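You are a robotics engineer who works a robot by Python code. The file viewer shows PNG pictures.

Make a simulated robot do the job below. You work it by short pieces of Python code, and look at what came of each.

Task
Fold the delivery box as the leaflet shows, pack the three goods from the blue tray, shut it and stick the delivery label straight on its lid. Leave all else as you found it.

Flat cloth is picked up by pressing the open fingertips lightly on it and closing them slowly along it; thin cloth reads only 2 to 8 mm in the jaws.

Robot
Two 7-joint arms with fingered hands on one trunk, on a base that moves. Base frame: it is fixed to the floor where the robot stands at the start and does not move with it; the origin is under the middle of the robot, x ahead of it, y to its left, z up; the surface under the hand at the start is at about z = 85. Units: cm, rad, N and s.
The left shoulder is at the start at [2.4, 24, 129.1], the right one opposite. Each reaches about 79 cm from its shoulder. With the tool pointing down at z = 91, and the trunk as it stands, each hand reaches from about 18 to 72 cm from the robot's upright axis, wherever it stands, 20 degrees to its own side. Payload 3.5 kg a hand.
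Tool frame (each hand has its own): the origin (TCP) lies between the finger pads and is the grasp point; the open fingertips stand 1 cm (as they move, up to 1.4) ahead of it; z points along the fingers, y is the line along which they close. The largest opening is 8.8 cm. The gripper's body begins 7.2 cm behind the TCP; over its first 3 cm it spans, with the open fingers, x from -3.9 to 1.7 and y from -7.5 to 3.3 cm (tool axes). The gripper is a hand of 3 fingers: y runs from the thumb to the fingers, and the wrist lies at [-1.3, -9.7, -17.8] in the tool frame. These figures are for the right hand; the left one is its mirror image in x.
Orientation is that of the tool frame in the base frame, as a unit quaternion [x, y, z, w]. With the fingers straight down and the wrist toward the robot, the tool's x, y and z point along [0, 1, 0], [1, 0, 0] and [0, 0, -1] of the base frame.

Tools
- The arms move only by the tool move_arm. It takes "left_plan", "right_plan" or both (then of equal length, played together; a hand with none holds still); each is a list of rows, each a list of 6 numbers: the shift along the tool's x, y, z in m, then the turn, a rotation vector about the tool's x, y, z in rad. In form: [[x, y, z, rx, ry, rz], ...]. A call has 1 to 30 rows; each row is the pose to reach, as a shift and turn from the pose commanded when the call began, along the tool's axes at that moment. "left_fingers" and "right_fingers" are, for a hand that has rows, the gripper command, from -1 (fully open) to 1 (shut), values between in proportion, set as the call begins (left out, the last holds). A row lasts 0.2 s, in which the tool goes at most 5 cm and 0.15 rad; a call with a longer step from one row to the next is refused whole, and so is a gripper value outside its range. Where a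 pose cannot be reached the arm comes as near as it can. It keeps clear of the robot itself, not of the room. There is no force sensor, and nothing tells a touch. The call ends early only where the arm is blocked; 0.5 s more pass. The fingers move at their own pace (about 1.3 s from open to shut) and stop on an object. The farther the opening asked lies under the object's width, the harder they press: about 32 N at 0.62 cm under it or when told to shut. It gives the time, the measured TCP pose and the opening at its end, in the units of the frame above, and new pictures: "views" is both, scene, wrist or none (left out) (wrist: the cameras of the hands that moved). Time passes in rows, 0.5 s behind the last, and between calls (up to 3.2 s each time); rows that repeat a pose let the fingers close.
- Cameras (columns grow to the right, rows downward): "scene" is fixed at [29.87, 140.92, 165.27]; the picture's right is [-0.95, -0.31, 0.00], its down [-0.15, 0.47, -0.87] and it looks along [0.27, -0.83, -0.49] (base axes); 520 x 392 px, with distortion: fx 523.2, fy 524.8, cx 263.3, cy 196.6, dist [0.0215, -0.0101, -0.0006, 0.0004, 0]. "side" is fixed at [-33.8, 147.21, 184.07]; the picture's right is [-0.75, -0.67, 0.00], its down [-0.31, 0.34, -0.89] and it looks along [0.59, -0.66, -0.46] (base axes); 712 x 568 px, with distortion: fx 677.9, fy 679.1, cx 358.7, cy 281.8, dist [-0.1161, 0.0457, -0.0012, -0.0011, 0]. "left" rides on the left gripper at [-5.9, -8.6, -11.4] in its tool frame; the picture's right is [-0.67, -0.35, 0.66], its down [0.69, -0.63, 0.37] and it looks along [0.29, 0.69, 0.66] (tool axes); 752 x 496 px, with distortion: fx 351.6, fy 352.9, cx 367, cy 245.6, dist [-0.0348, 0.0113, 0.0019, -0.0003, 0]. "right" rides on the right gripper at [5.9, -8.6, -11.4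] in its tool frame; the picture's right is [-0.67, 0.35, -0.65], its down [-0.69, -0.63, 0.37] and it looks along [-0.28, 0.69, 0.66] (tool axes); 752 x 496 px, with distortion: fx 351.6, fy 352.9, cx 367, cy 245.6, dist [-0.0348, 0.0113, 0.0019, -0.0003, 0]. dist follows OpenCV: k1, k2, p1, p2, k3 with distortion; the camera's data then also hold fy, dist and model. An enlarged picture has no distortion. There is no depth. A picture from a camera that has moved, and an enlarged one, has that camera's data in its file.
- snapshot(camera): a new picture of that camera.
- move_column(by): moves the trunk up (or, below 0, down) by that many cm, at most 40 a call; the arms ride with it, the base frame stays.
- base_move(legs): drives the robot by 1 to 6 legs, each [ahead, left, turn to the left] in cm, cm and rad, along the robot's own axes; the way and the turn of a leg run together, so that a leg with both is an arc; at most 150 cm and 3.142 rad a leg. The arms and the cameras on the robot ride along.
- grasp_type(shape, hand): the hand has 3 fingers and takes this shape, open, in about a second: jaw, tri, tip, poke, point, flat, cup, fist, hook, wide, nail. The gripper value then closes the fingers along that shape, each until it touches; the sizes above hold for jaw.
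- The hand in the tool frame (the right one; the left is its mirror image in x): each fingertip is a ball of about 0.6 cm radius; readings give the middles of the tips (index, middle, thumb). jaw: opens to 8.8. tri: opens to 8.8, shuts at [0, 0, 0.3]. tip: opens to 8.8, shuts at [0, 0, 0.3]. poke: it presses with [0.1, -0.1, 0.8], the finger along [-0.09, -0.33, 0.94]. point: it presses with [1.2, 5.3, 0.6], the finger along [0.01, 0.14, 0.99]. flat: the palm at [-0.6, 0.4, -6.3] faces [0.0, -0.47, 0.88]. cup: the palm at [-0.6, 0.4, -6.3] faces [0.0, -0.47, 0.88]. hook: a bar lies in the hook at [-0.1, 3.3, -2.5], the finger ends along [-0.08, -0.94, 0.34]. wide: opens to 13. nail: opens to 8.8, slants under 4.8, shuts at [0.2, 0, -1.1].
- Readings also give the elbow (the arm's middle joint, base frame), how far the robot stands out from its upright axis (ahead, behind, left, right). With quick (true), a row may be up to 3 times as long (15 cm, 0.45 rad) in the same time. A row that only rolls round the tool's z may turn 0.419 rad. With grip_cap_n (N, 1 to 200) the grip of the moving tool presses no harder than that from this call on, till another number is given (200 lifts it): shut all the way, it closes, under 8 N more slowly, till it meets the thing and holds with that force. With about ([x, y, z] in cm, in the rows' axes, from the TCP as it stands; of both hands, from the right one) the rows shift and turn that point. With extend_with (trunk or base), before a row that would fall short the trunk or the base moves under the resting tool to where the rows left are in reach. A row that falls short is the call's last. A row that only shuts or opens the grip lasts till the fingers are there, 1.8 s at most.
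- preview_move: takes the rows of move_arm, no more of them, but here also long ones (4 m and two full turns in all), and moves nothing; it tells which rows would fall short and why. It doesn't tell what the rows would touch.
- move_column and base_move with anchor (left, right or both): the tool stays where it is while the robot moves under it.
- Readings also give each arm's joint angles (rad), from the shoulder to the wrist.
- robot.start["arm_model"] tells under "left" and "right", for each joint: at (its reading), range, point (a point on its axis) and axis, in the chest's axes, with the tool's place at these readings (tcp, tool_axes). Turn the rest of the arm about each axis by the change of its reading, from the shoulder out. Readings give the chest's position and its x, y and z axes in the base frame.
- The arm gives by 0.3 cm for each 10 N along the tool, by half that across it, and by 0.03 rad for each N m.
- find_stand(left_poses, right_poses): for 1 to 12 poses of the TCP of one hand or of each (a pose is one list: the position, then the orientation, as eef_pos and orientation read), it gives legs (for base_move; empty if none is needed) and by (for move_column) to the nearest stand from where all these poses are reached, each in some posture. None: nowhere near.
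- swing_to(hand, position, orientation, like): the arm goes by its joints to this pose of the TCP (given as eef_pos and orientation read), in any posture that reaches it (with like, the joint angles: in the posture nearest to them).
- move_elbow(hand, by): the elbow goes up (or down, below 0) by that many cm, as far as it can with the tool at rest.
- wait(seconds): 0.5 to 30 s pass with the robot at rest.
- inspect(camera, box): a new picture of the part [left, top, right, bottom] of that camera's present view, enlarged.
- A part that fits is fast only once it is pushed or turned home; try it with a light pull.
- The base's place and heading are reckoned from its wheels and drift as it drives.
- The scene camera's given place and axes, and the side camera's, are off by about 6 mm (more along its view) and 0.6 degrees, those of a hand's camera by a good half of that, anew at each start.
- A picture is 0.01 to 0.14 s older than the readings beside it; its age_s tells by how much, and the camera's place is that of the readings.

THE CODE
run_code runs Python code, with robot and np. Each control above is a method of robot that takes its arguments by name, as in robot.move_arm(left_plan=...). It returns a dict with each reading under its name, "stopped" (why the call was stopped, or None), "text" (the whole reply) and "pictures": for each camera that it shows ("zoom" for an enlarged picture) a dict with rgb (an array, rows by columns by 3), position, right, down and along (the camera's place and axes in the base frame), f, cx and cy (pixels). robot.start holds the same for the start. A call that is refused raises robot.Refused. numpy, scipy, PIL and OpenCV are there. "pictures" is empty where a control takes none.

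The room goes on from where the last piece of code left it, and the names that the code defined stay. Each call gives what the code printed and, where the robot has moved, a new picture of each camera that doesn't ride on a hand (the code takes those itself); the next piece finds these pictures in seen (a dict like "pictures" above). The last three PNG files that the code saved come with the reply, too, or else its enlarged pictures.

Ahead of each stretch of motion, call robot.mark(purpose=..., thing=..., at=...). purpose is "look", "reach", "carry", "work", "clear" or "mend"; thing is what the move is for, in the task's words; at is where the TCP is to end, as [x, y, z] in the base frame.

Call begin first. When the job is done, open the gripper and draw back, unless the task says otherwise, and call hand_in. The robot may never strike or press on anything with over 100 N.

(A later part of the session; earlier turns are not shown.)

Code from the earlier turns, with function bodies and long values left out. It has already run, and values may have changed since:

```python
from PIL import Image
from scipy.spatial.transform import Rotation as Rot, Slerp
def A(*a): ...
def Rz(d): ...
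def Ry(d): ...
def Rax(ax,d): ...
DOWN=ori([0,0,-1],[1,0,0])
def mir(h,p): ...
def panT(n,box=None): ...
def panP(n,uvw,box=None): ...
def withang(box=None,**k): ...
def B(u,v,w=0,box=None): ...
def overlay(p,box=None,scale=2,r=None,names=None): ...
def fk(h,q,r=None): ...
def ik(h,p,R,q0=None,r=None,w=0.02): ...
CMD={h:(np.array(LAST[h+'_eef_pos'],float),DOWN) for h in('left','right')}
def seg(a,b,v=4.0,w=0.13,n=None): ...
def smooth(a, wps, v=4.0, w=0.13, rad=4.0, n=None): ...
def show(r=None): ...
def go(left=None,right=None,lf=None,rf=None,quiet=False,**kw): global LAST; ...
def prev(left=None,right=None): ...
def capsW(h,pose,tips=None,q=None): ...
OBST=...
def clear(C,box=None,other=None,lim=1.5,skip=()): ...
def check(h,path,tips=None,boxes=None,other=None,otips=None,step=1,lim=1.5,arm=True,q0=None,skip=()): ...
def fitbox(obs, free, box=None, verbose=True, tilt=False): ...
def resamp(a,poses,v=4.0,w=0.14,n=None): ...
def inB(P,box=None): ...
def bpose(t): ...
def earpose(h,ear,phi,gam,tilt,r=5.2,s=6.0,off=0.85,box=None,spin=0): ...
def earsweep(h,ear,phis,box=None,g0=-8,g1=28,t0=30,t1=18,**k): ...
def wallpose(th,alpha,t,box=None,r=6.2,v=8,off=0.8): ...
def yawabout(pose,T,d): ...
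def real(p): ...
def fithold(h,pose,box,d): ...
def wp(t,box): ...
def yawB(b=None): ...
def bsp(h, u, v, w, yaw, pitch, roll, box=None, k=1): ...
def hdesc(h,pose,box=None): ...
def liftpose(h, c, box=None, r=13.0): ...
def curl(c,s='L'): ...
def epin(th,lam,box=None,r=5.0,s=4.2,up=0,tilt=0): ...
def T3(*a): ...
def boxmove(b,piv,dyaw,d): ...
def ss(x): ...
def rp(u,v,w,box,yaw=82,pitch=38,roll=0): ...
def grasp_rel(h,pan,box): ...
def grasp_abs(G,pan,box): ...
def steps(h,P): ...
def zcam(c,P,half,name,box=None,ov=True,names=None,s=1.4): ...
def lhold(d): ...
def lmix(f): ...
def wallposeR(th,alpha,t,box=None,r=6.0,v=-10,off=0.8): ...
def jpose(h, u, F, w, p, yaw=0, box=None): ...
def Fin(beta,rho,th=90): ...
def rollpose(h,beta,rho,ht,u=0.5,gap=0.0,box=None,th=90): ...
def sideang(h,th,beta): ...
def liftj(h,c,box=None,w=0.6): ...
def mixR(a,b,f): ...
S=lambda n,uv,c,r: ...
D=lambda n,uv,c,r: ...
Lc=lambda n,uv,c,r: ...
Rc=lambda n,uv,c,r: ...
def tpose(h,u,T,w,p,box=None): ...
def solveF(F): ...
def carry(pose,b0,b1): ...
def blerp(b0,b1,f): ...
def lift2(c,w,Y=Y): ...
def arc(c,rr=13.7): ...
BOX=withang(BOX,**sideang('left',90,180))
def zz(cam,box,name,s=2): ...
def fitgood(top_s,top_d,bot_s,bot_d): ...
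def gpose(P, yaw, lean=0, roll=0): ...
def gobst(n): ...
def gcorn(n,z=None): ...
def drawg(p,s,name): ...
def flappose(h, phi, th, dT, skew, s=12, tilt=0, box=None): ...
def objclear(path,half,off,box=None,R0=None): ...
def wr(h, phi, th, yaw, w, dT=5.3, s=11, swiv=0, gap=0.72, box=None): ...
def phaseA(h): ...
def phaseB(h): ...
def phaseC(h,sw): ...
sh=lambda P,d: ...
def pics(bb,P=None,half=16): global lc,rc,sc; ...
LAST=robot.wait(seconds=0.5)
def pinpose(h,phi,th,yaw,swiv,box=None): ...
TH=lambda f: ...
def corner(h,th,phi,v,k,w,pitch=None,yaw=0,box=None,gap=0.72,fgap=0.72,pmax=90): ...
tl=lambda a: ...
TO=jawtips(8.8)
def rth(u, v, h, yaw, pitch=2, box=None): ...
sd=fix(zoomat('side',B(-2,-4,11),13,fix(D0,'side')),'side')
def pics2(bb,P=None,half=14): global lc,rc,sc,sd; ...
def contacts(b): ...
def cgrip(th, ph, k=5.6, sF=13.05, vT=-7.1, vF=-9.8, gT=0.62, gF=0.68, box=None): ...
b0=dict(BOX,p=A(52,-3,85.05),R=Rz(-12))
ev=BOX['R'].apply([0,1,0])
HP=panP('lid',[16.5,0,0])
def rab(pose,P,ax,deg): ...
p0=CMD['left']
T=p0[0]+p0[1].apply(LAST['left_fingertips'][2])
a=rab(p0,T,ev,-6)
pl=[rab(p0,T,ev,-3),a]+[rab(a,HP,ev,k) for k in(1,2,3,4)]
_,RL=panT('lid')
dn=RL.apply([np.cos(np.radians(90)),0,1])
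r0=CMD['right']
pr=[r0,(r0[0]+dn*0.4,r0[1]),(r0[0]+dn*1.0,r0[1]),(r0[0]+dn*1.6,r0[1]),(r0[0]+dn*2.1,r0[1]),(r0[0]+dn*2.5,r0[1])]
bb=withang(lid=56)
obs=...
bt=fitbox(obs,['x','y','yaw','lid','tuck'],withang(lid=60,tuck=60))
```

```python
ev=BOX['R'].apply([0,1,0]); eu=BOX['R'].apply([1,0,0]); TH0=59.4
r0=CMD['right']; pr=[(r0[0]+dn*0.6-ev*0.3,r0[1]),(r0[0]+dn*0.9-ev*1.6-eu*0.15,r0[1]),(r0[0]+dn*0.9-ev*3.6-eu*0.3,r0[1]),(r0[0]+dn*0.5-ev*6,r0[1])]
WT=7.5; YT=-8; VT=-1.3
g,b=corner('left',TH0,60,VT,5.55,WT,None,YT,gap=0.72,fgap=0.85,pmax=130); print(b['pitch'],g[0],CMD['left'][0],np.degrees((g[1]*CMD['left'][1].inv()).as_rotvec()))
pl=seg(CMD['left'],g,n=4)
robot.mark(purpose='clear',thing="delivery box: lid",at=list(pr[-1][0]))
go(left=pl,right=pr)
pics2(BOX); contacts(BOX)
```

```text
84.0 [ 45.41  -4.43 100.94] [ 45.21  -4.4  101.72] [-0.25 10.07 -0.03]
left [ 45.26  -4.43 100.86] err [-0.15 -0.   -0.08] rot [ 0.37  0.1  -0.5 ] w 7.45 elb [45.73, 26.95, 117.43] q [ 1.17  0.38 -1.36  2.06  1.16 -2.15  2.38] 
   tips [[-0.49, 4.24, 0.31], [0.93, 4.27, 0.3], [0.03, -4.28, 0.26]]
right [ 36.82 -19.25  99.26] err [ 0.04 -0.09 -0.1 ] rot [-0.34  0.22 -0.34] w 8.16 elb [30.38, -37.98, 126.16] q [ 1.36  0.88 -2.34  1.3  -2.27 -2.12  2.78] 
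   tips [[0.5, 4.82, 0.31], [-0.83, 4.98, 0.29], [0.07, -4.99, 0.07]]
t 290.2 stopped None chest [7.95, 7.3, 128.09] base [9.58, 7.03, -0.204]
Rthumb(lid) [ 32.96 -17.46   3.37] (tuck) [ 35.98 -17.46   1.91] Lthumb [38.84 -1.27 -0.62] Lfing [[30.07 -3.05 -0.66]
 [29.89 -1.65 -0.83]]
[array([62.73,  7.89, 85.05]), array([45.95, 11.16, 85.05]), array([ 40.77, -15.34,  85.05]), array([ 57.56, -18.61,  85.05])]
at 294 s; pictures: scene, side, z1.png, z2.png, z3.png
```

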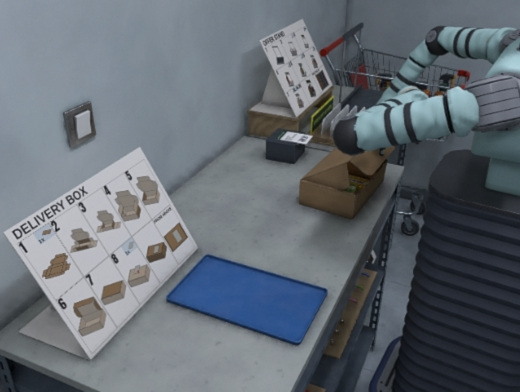

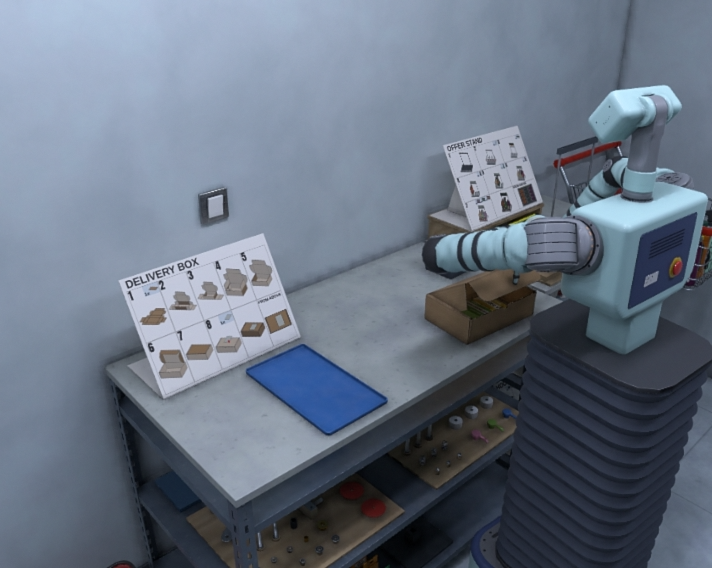

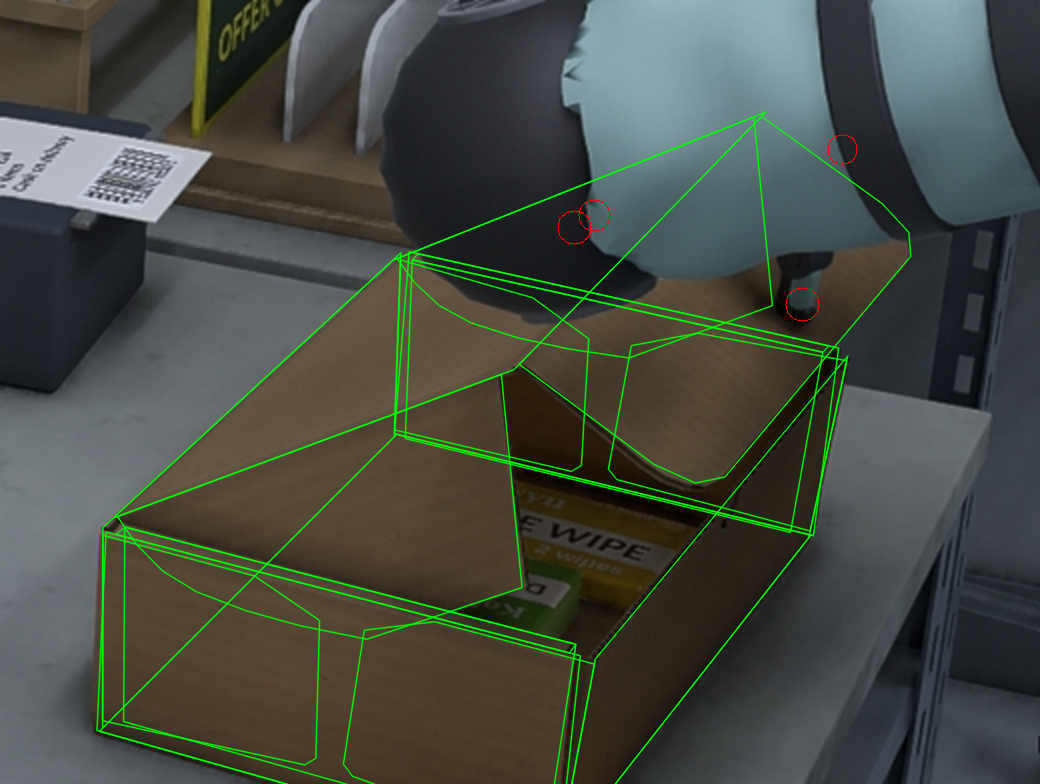

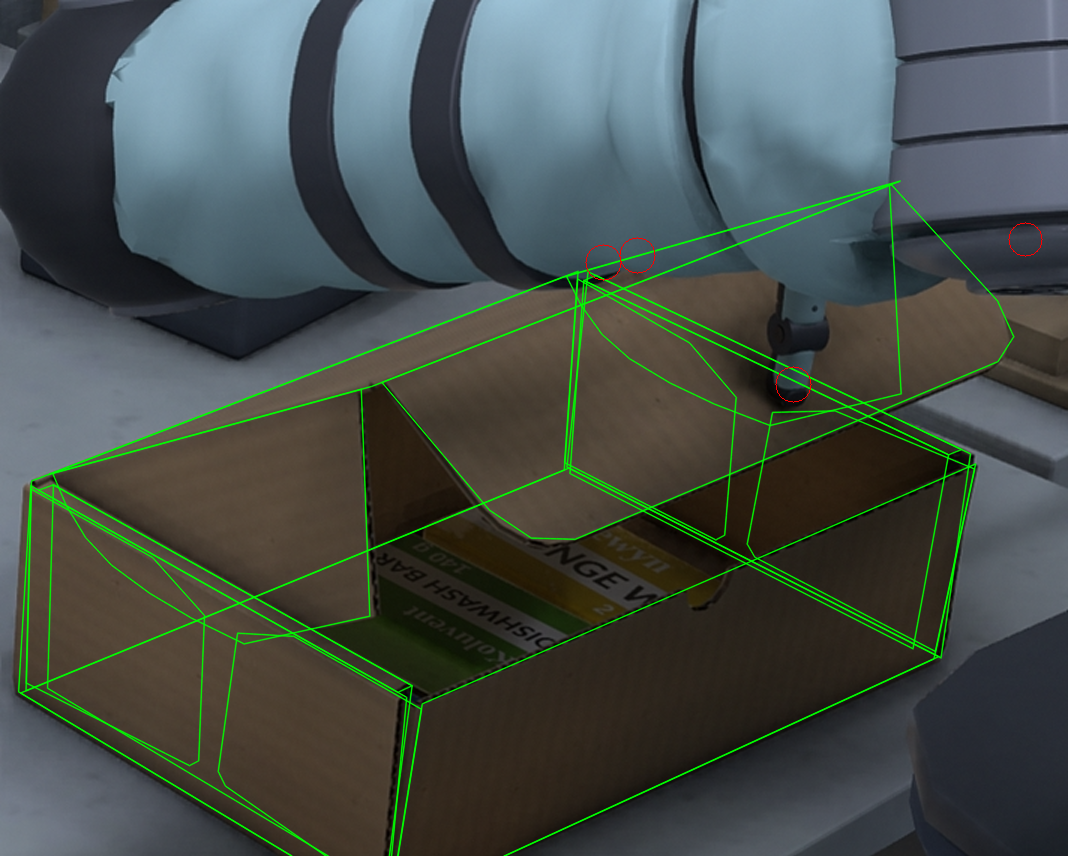

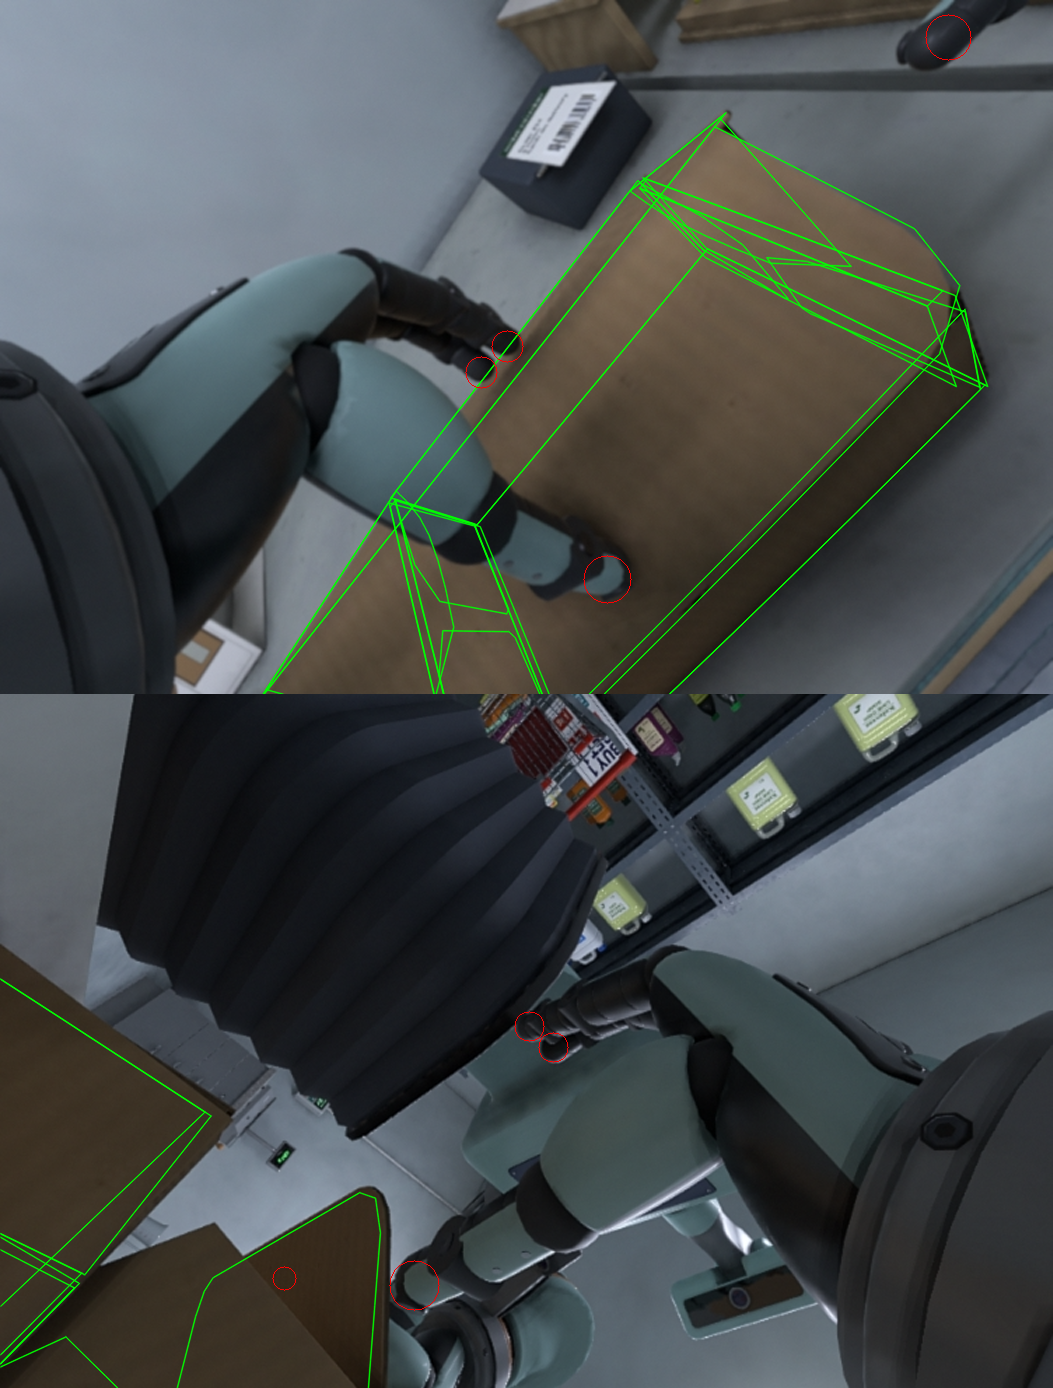

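```python
WT=7.0; pl=[]
for ph in(66,72,79,86):
    g,b=corner('left',TH0-0.4,ph,VT,5.5,WT,None,YT,gap=0.72,fgap=0.85,pmax=130); pl.append(g); print(ph,b['pitch'],g[0].round(2))
pl=resamp(CMD['left'],pl,v=0.55,w=0.12); print(len(pl),steps('left',pl))
robot.mark(purpose='work',thing="delivery box: fold the lid's tuck flap",at=list(pl[-1][0]))
go(left=pl,lf=1-2*WT/8.8)
bb=withang(tuck=86); pics2(bb); contacts(bb)
```

```text
66 78.75 [ 45.4   -4.39 100.9 ]
72 76.0 [ 45.62  -4.44 100.58]
79 73.25 [ 45.93  -4.5  100.21]
86 71.25 [46.32 -4.57 99.83]
4 (np.float64(0.4619139696757918), np.float64(0.09678167758480963))
left [46.28 -4.69 99.92] err [-0.04 -0.12  0.09] rot [ 0.44  0.11 -0.45] w 2.6 elb [45.13, 26.59, 116.14] q [ 1.15  0.36 -1.49  2.06  0.92 -2.21  2.47] 
   tips [[-0.51, 1.73, 0.3], [0.78, 1.85, 0.3], [-0.08, -1.7, 0.17]]
right [ 36.83 -19.22  99.27] err [ 0.05 -0.06 -0.09] rot [-0.34  0.22 -0.34] w 8.16 elb [30.51, -37.81, 126.1] q [ 1.36  0.88 -2.34  1.3  -2.27 -2.12  2.78] 
   tips [[0.5, 4.82, 0.31], [-0.83, 4.98, 0.29], [0.07, -4.99, 0.07]]
t 295.6 stopped None chest [7.82, 7.24, 127.99] base [9.58, 7.03, -0.204]
Rthumb(lid) [ 32.97 -17.43   3.36] (tuck) [ 36.53 -17.43   0.47] Lthumb [36.51 -1.82  0.44] Lfing [[30.83 -2.76  0.8 ]
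 [30.64 -1.5   0.55]]
[array([62.73,  7.89, 85.05]), array([45.95, 11.16, 85.05]), array([ 40.77, -15.34,  85.05]), array([ 57.56, -18.61,  85.05])]
at 299 s; pictures: scene, side, z1.png, z2.png, z3.png
```

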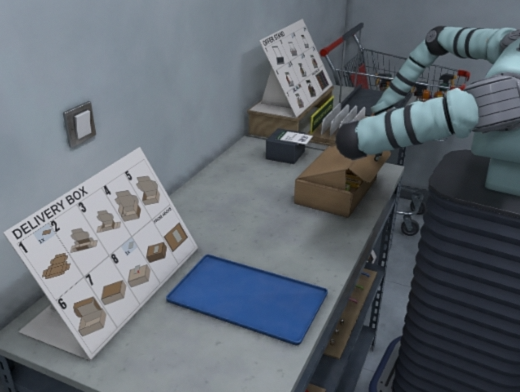

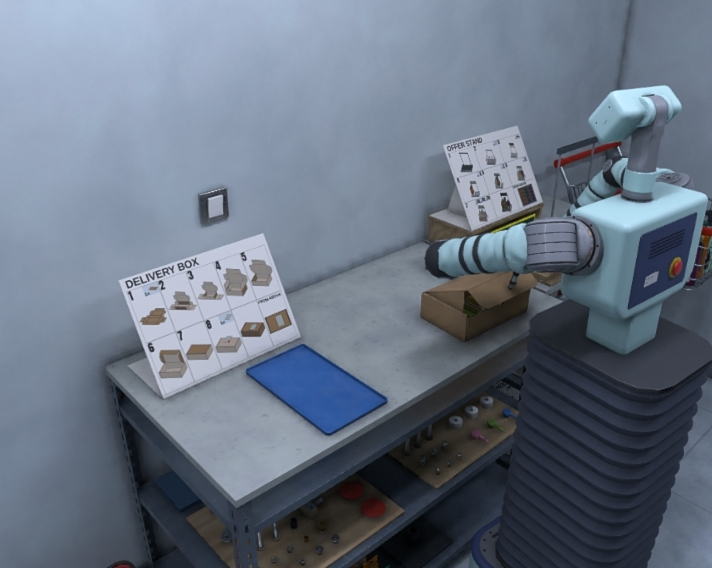

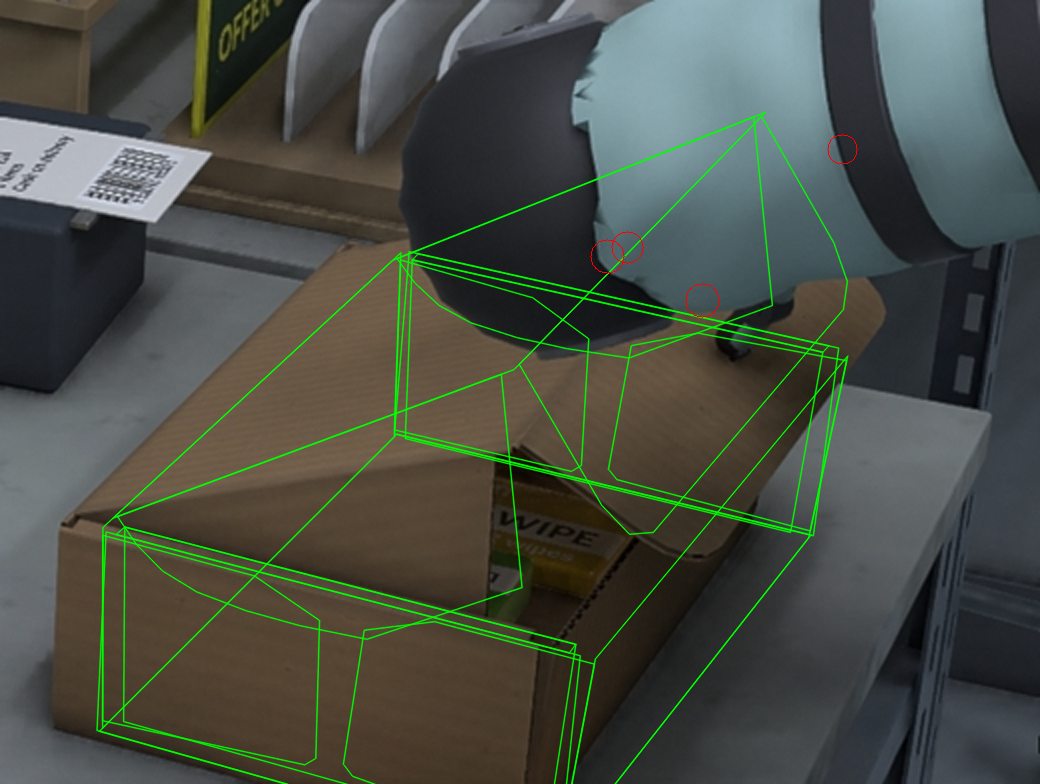

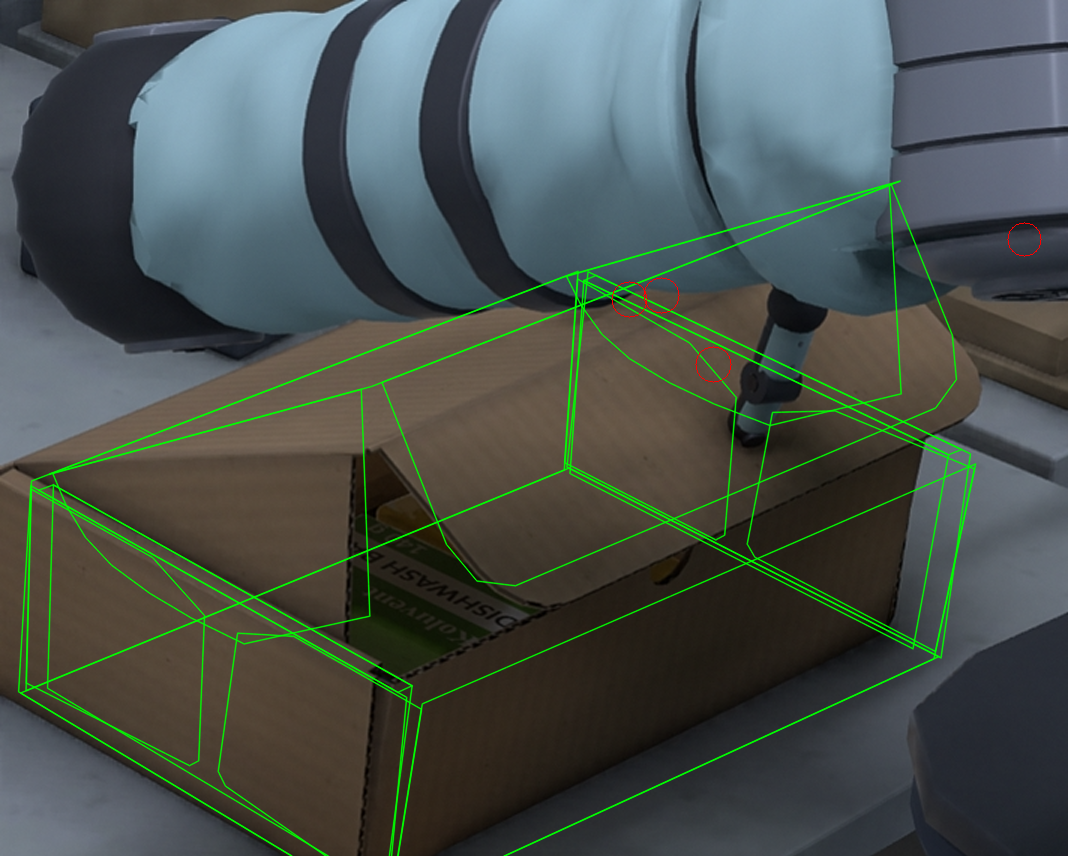

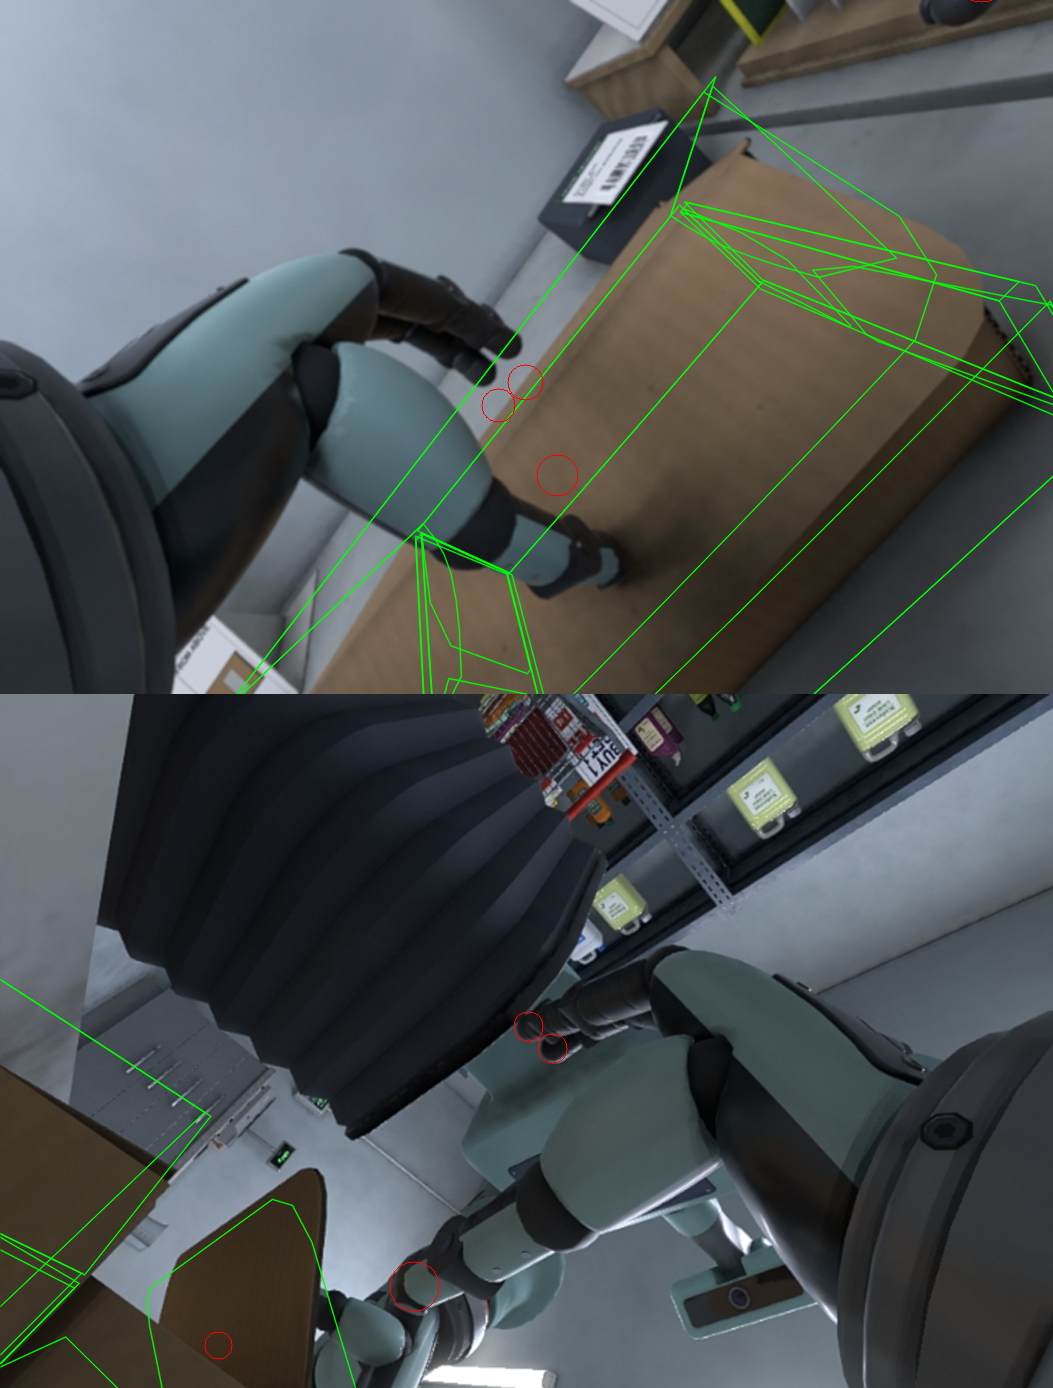

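```python
LAST=robot.wait(seconds=0.5); print(LAST['left_width'],LAST['left_fingertips'])
obs=[S('lid',(33.2,12.45),510,449),S('outL',(8.65,21.45),60,526),S('floor',(8.55,13.5),53,724),S('tuck',(40.6,10),727,546),S('tuck',(38.6,12),655,545),S('outL',(-8.65,21.45),540,649),S('lid',(16.5,-12.45),338,251),
 D('lid',(33.2,12.45),371,451),D('floor',(-8.55,-13.5),891,622),D('tuck',(40.6,10),570,602),D('front',(-16.4,13.25),391,682),D('outL',(-8.65,21.45),372,673),D('tuck',(38.6,12),482,570),D('tuck',(40.6,-10),962,420),Lc('lid',(33.2,-12.45),748,143)]
bt=fitbox(obs,['x','y','yaw','lid','tuck'],withang(dict(BOX,p=A(54,-4,85.05)),lid=70,tuck=50)); contacts(bt); BOX.update(bt)
print('tuck tip',inB(panP('tuck',[40.6,0,0])),'wall top in tuck frame',panT('tuck')[1].inv().apply(panP('front',[-16.4,0,0])-panT('tuck')[0]))
pics2(BOX,B(-2,0,8),13)
```

```text
7.07 [[-0.49, 4.12, 0.26], [0.89, 4.1, 0.32], [-0.05, -4.24, 0.29]]
p [53.62 -3.88 85.05] ypr [-9.05  0.    0.  ] {'front': np.float64(86.0), 'back': 87.5, 'beL': 92, 'lid': np.float64(69.6), 'beR': np.float64(93.8), 'tuck': np.float64(48.5), 'feL': np.float64(90.6), 'feR': np.float64(94.8), 'outL': 90, 'topL': 90.0, 'inL': 90.0, 'outR': 90, 'topR': 90.0, 'inR': 90.0, 'flL': 87, 'flR': 89} 
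res [-0.13 -0.25  0.11  0.07  0.17  0.11 -0.36 -0.13 -0.27 -0.43  0.03 -0.18 -0.21  0.05 -0.21  0.29 -0.15  0.22  0.02  0.17  0.03  0.06  0.14  0.15  0.11  0.33
  0.38 -0.02  0.13  0.07]
Rthumb(lid) [ 35.59 -17.3    1.33] (tuck) [ 35.77 -17.3   -0.91] Lthumb [37.8  -1.24 -0.87] Lfing [[30.8  -3.21 -2.52]
 [30.58 -1.85 -2.62]]
[array([64.19,  8.11, 85.05]), array([47.3 , 10.8 , 85.05]), array([ 43.05, -15.87,  85.05]), array([ 59.94, -18.56,  85.05])]
tuck tip [-13.16   0.    11.23] wall top in tuck frame [38.4  -0.    4.83]
at 305 s; pictures: scene, side, z1.png, z2.png, z3.png
```

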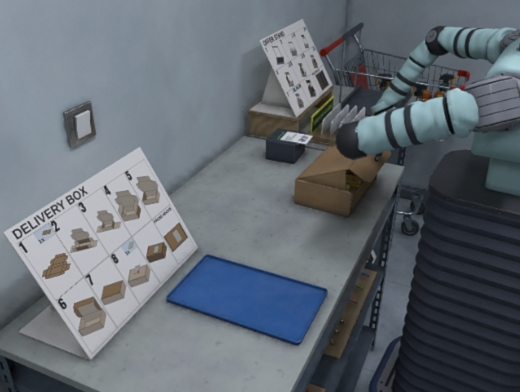

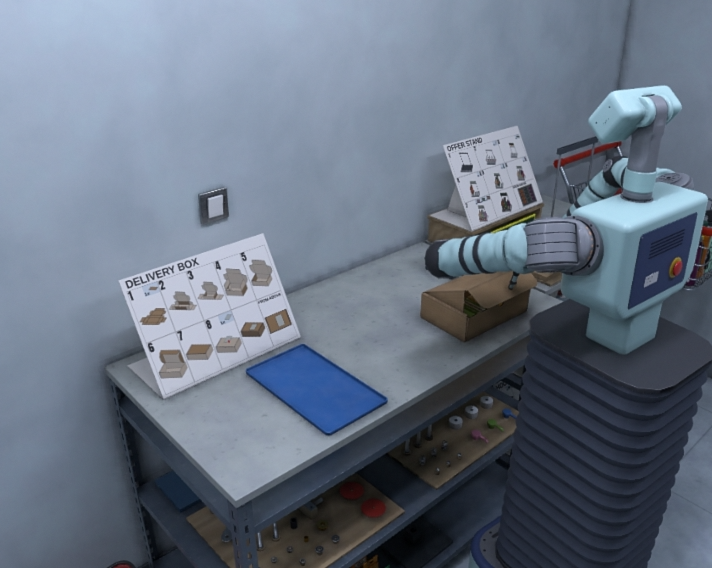

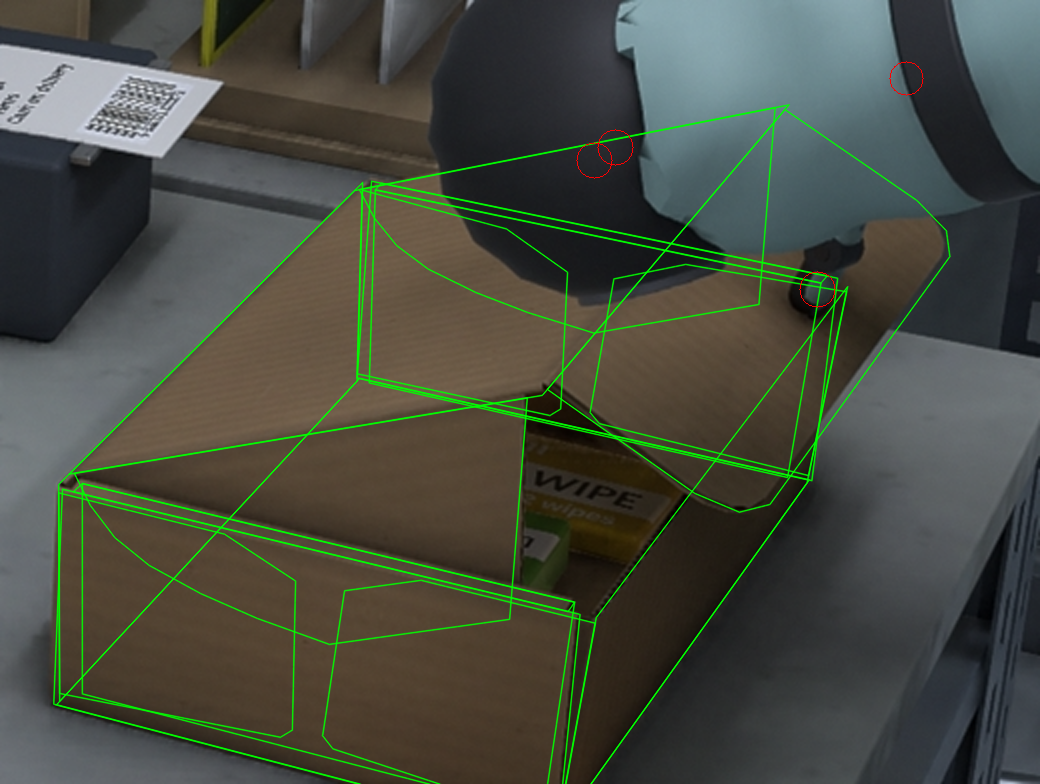

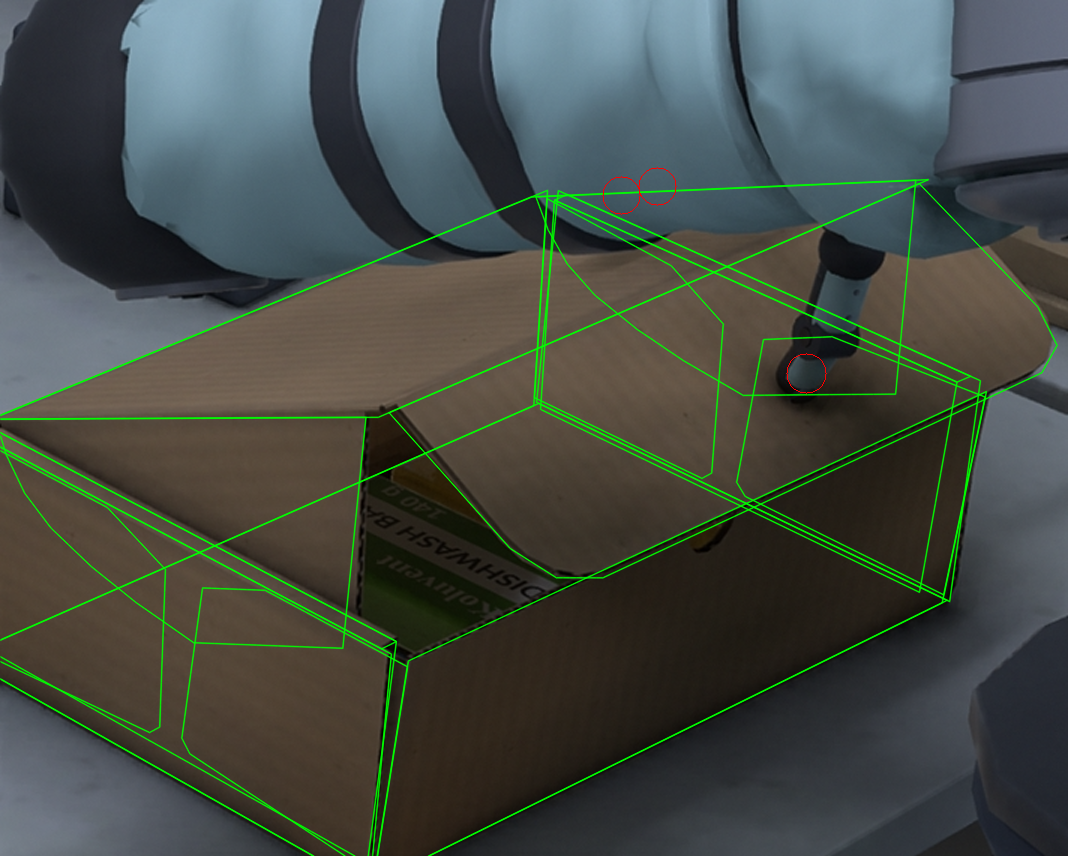

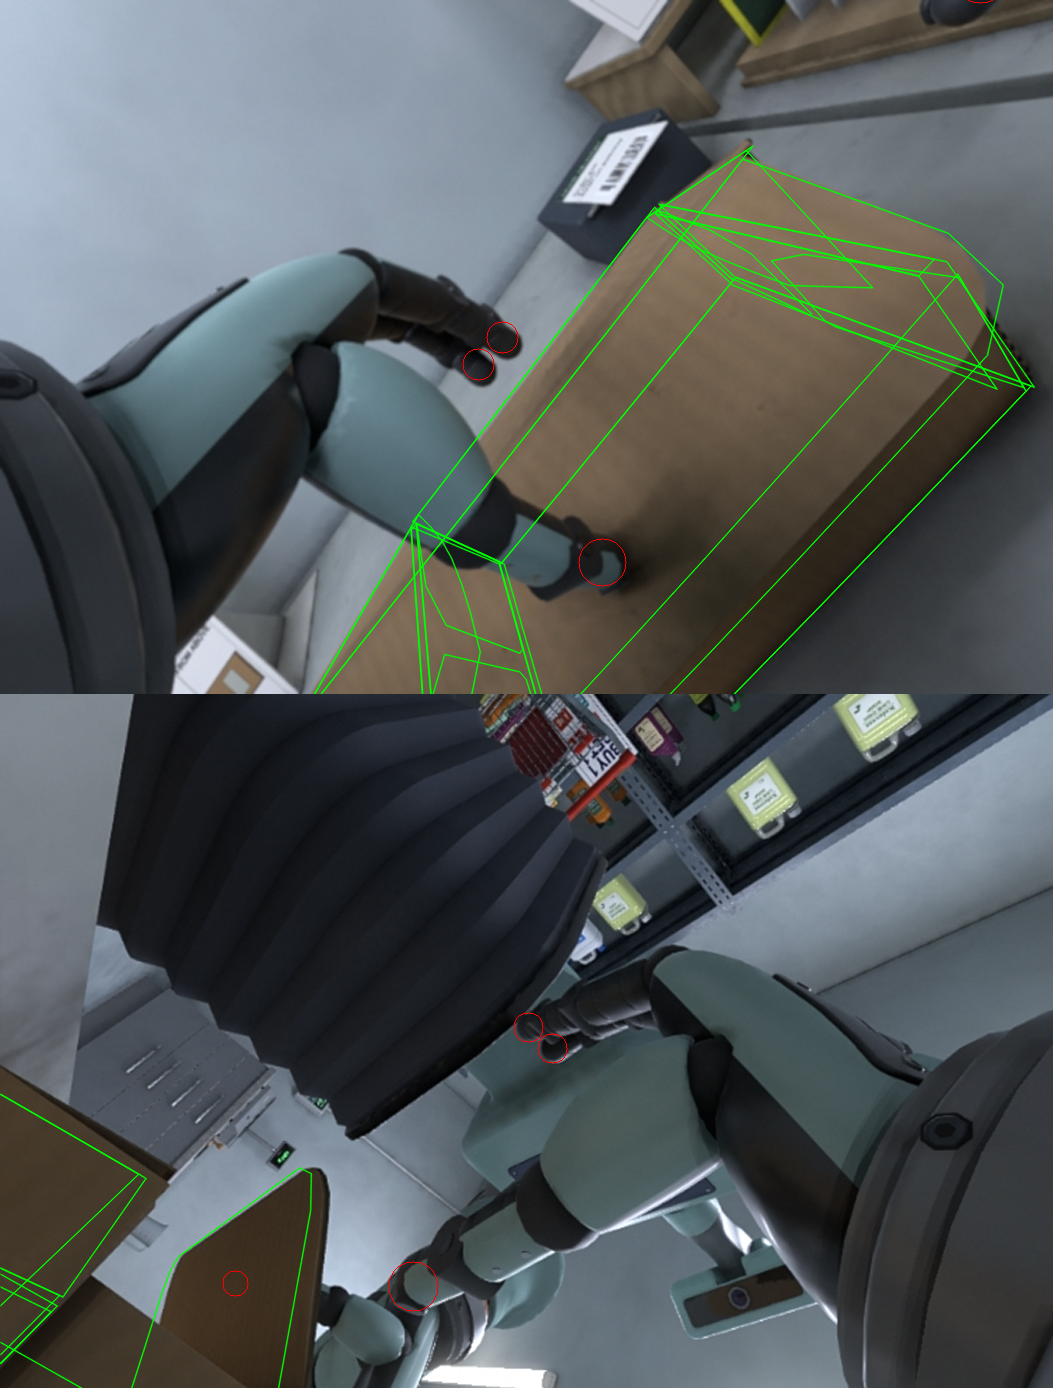

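```python
for n in('cake','bar','sponge'): OBST.pop(n,None)
BOX['p']=BOX['p']+A(0.0,0.1,0)
TL=mir('left',TO); TS=A([0.5,0.6,0.3],[-0.9,0.6,0.3],[0,-0.7,0.3])
def lth(u,v,h,pitch,yaw=0,box=None):
    b=box or BOX; R=b['R']*Ry(pitch-90)*Rz(yaw)*DOWN; return B(u,v,h,b)-R.apply(TL[2]),R
def ang2(u,h,L2=7.3):
    x,z=8.9-u,h-7.95; d=np.hypot(x,z); ph=np.degrees(np.arccos((d*d-16.7**2-L2**2)/(2*16.7*L2))); th=np.degrees(np.arctan2(x,z)-np.arctan2(L2*np.sin(np.radians(ph)),16.7+L2*np.cos(np.radians(ph))))
    return th+2.5,ph
VP=-3.0; PP=62
EDGE=[(-13.05,11.25),(-12.7,12.1),(-12.1,12.4),(-11.2,12.2),(-10.2,11.8),(-9.2,11.3),(-8.4,10.7),(-7.75,10.2)]
PU=[lth(u-0.55,VP,h-0.85,PP) for u,h in EDGE]; BU=[withang(lid=ang2(*e)[0],tuck=ang2(*e)[1]) for e in EDGE]
Rs=BOX['R']*Ry(-8)*Rz(72)*DOWN; stop=(B(10.5,VP-0.3,6.3),Rs)
r0=CMD['right']
pr=smooth(r0,[(B(-6,-21,22),mixR(r0[1],Rs,0.35)),(B(8,-13,19),mixR(r0[1],Rs,0.85)),(B(12,VP-0.8,12),Rs),(B(11.6,VP-0.3,6.5),Rs)],v=4.2,w=0.14,rad=2.5)+[stop]
p0=CMD['left']
pl=smooth(p0,[lth(-12.5,-1.8,14.6,67),lth(-15.0,VP,12.6,PP),lth(-14.8,VP,10.4,PP)],v=1.5,w=0.1,rad=0.8)
print(len(pr),steps('right',pr),len(pl),steps('left',pl))
check('right',pr,TS,other=pl,otips=TO,step=2); check('left',pl,TO,step=2)
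for g,b in zip(PU,BU): print(round(b['ang']['lid'],1),round(b['ang']['tuck'],1),clear(capsW('left',g,TO),b,capsW('right',stop,TS)),'|',clear(capsW('right',stop,TS),b))
r=prev(left=pl+[pl[-1]]*(len(pr)-len(pl))+PU+[lth(-8.3,VP,9.3,82)],right=pr)
```

```text
20 (np.float64(4.0775809822328135), np.float64(0.13958435341548214)) 6 (np.float64(1.4806864082301479), np.float64(0.0939499070288031))
0 [ 38.1 -19.9 100.7] 
2 [ 40.7 -21.4 103.3] IK0.3 
4 [ 43.2 -22.9 105.9] IK2.6 
6 [ 46.2 -22.9 106.7] IK4.1 
8 [ 50.  -21.5 105.9] IK4.5 
10 [ 53.4 -20.2 105.2] IK4.7 
12 [ 56.9 -18.8 104.6] IK4.8 
14 [ 60.4 -16.5 102.9] IK4.6 
16 [ 64.  -10.8  98.2] 
18 [64.6 -8.9 91.6] back:1.2(thumb2) lid:1.2(thumb2)
19 [63.5 -8.7 91.4] back:0.1(thumb2) lid:0.1(thumb2)
q [ 1.33  0.55 -1.7   1.09 -1.11  0.5   2.06]
0 [ 45.9  -4.4 100.8] tuck:1.2(thumb2)
2 [ 44.4  -4.6 101.1] 
4 [42.8 -5.1 99.4] lid:1.3(index3) tuck:1.1(thumb2)
5 [42.9 -5.1 97.9] lid:-0.0(index3) tuck:0.1(index3)
q [ 0.9   0.18 -1.52  1.96  0.78 -2.6   2.74]
69.6 48.8 lid:0.4(index3) tuck:-0.1(thumb2) | back:0.1(thumb2) lid:0.1(thumb2)
66.6 51.6 lid:0.5(index3) tuck:-0.1(thumb2) | back:0.1(thumb2) lid:0.1(thumb2)
63.7 58.2 lid:0.3(index3) tuck:-0.1(thumb2) | back:0.1(thumb2) lid:0.1(thumb2)
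61.3 68.4 lid:-0.0(index3) tuck:-0.1(thumb2) | back:0.1(thumb2) lid:0.1(thumb2)
59.5 78.8 lid:-0.2(index3) tuck:-0.1(thumb2) | back:0.1(thumb2) lid:0.1(thumb2)
58.7 88.4 lid:-0.3(index3) tuck:-0.1(thumb2) hand:3.8(index2/body) | back:0.1(thumb2) lid:0.1(thumb2)
59.0 96.0 front:1.3(thumb2) lid:-0.3(index3) tuck:-0.1(thumb2) hand:3.6(index2/body) | back:0.1(thumb2) lid:0.1(thumb2)
59.6 101.8 front:1.0(thumb2) lid:-0.2(index3) tuck:-0.1(thumb2) hand:3.5(index2/body) | back:0.1(thumb2) lid:0.1(thumb2)
right hand would fall short: row 4, 5, 6, 7, 8, 9, 10, 11, 12, 13, 14, 15, 16, 17, 18, 19, 20, 21, 22, 23, 24, 25, 26, 27, 28, 29 (row 4: joint 3, 7 at its end (1 is at the shoulder); short by 1.9 cm and 0.122 rad; another posture of the arm reaches the last pose; with extend_with the robot looks for a place from which the rows are in reach)
left fingertips at the last pose, as now bent (base frame): [[53.8, -7.4, 95.4], [54.0, -6.0, 95.4], [45.9, -5.5, 94.3]]
right fingertips at the last pose, as now bent (base frame): [[65.3, -4.4, 91.0], [66.6, -4.9, 91.2], [61.3, -13.3, 90.9]]
at 308 s; pictures: scene, side
```

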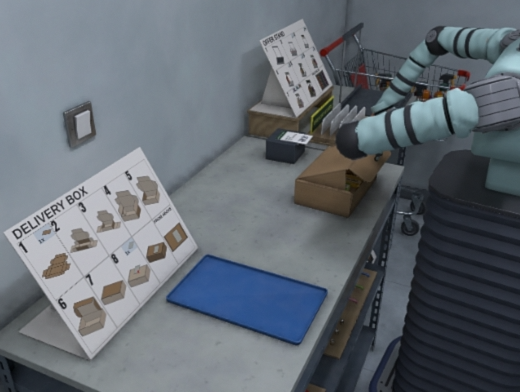

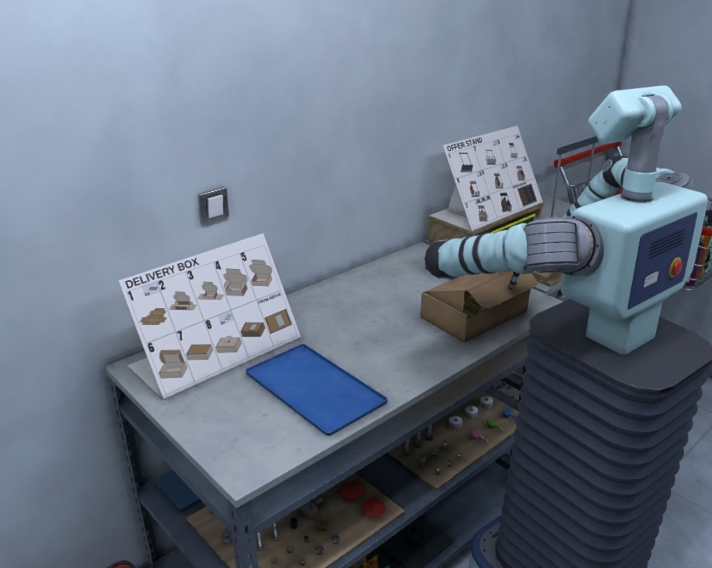

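```python
PP=58
PU=[lth(u-0.52,VP,h-0.85,PP) for u,h in EDGE]
q0=np.array(LAST['right_joint angles']); hovR=(B(12,VP-0.8,13),Rs); q1,e=ik('right',*hovR,[1.5,0.6,-1.9,1.2,-0.8,0.5,1.8]); print(q1,e)
JP=[fk('right',q0+(q1-q0)*f)[:2] for f in np.linspace(0,1,21)]
for p,R in JP[::4]: print(p.round(1),R.apply([0,0,1]),R.apply([0,1,0]))
d0=r0[0]-JP[0][0]; dR=r0[1]*JP[0][1].inv()
def bump(f): return np.sin(np.pi*f)
JP2=[(p+d0*(1-f),Rot.from_rotvec(dR.as_rotvec()*(1-f))*R) for (p,R),f in zip(JP,np.linspace(0,1,21))]
check('right',JP2,TO,other=[CMD['left']],otips=TO,step=2)
```

```text
[ 1.56  0.6  -1.91  1.16 -0.75  0.5   1.94] 6.9418904743468764e-06
[ 36.7 -19.1  99.4] [ 0.08  1.   -0.04] [-1.    0.08  0.  ]
[ 53.  -14.1 101.4] [ 0.65  0.76 -0.04] [-0.76  0.64 -0.04]
[ 65.9 -15.4 102.6] [ 0.94  0.31 -0.14] [-0.31  0.95  0.02]
[ 71.9 -18.1 101. ] [ 0.9  -0.09 -0.43] [0.13 0.99 0.07]
[ 70.9 -16.7  98. ] [ 0.59 -0.21 -0.78] [0.4  0.92 0.05]
[64.9 -9.4 98. ] [ 0.14 -0.02 -0.99] [0.45 0.89 0.04]
0 [ 36.8 -19.2  99.4] items:0.6(body)
2 [ 45.  -15.7 100.2] tuck:1.5(index3) items:1.4(body)
4 [ 53.  -14.2 101.3] lid:0.6(index1) tuck:1.1(index1) flR:0.7(index1) hand:2.7(middle3/index2)
6 [ 60.2 -14.3 102.2] 
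8 [ 65.9 -15.5 102.6] 
10 [ 69.9 -17.  102.2] 
12 [ 72.  -18.1 101. ] 
14 [ 72.2 -18.1  99.5] 
16 [ 70.9 -16.7  98. ] 
18 [ 68.3 -13.7  97.3] 
20 [64.9 -9.4 98. ] 
q [ 1.48  0.62 -1.75  1.16 -1.02  0.57  2.06]
at 308 s; pictures: none, as the robot has not moved
```

```python
import inspect as _i
print(TO,TS)
pics2(None,B(0,0,9),22) if False else None
```

```text
[[ 0.5   4.98  0.35]
 [-0.9   5.02  0.38]
 [ 0.02 -5.05  0.08]] [[ 0.5  0.6  0.3]
 [-0.9  0.6  0.3]
 [ 0.  -0.7  0.3]]
at 308 s; pictures: none, as the robot has not moved
```

```python
pics2(BOX,B(-1,0,10),20)
show()
print('PU',len(PU),[ (inB(p+R.apply(TL[2])).round(2)) for p,R in PU] if True else '')
print('EDGE',EDGE)
print([ (round(b['ang']['lid'],1),round(b['ang']['tuck'],1)) for b in BU])
print(TL)
```

```text
left [46.26 -4.7  99.87] err [-0.06 -0.13  0.04] rot [ 0.58  0.33 -0.59] w 7.07 elb [45.43, 26.23, 116.09] q [ 1.15  0.35 -1.49  2.06  0.92 -2.21  2.47] 
   tips [[-0.49, 4.12, 0.26], [0.89, 4.1, 0.32], [-0.05, -4.24, 0.29]]
right [ 36.83 -19.2   99.28] err [ 0.05 -0.04 -0.08] rot [-0.34  0.22 -0.34] w 8.16 elb [30.13, -37.99, 126.1] q [ 1.36  0.88 -2.34  1.3  -2.27 -2.12  2.78] 
   tips [[0.5, 4.82, 0.31], [-0.83, 4.98, 0.29], [0.07, -4.99, 0.07]]
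t 301.6 stopped None chest [7.85, 7.27, 127.99] base [9.58, 7.03, -0.204]
PU 8 [array([-13.57,  -3.  ,  10.4 ]), array([-13.22,  -3.  ,  11.25]), array([-12.62,  -3.  ,  11.55]), array([-11.72,  -3.  ,  11.35]), array([-10.72,  -3.  ,  10.95]), array([-9.72, -3.  , 10.45]), array([-8.92, -3.  ,  9.85]), array([-8.27, -3.  ,  9.35])]
EDGE [(-13.05, 11.25), (-12.7, 12.1), (-12.1, 12.4), (-11.2, 12.2), (-10.2, 11.8), (-9.2, 11.3), (-8.4, 10.7), (-7.75, 10.2)]
[(np.float64(69.6), np.float64(48.8)), (np.float64(66.6), np.float64(51.6)), (np.float64(63.7), np.float64(58.2)), (np.float64(61.3), np.float64(68.4)), (np.float64(59.5), np.float64(78.8)), (np.float64(58.7), np.float64(88.4)), (np.float64(59.0), np.float64(96.0)), (np.float64(59.6), np.float64(101.8))]
[[-0.5   4.98  0.35]
 [ 0.9   5.02  0.38]
 [-0.02 -5.05  0.08]]
at 313 s; pictures: z1.png, z2.png, z3.png
```

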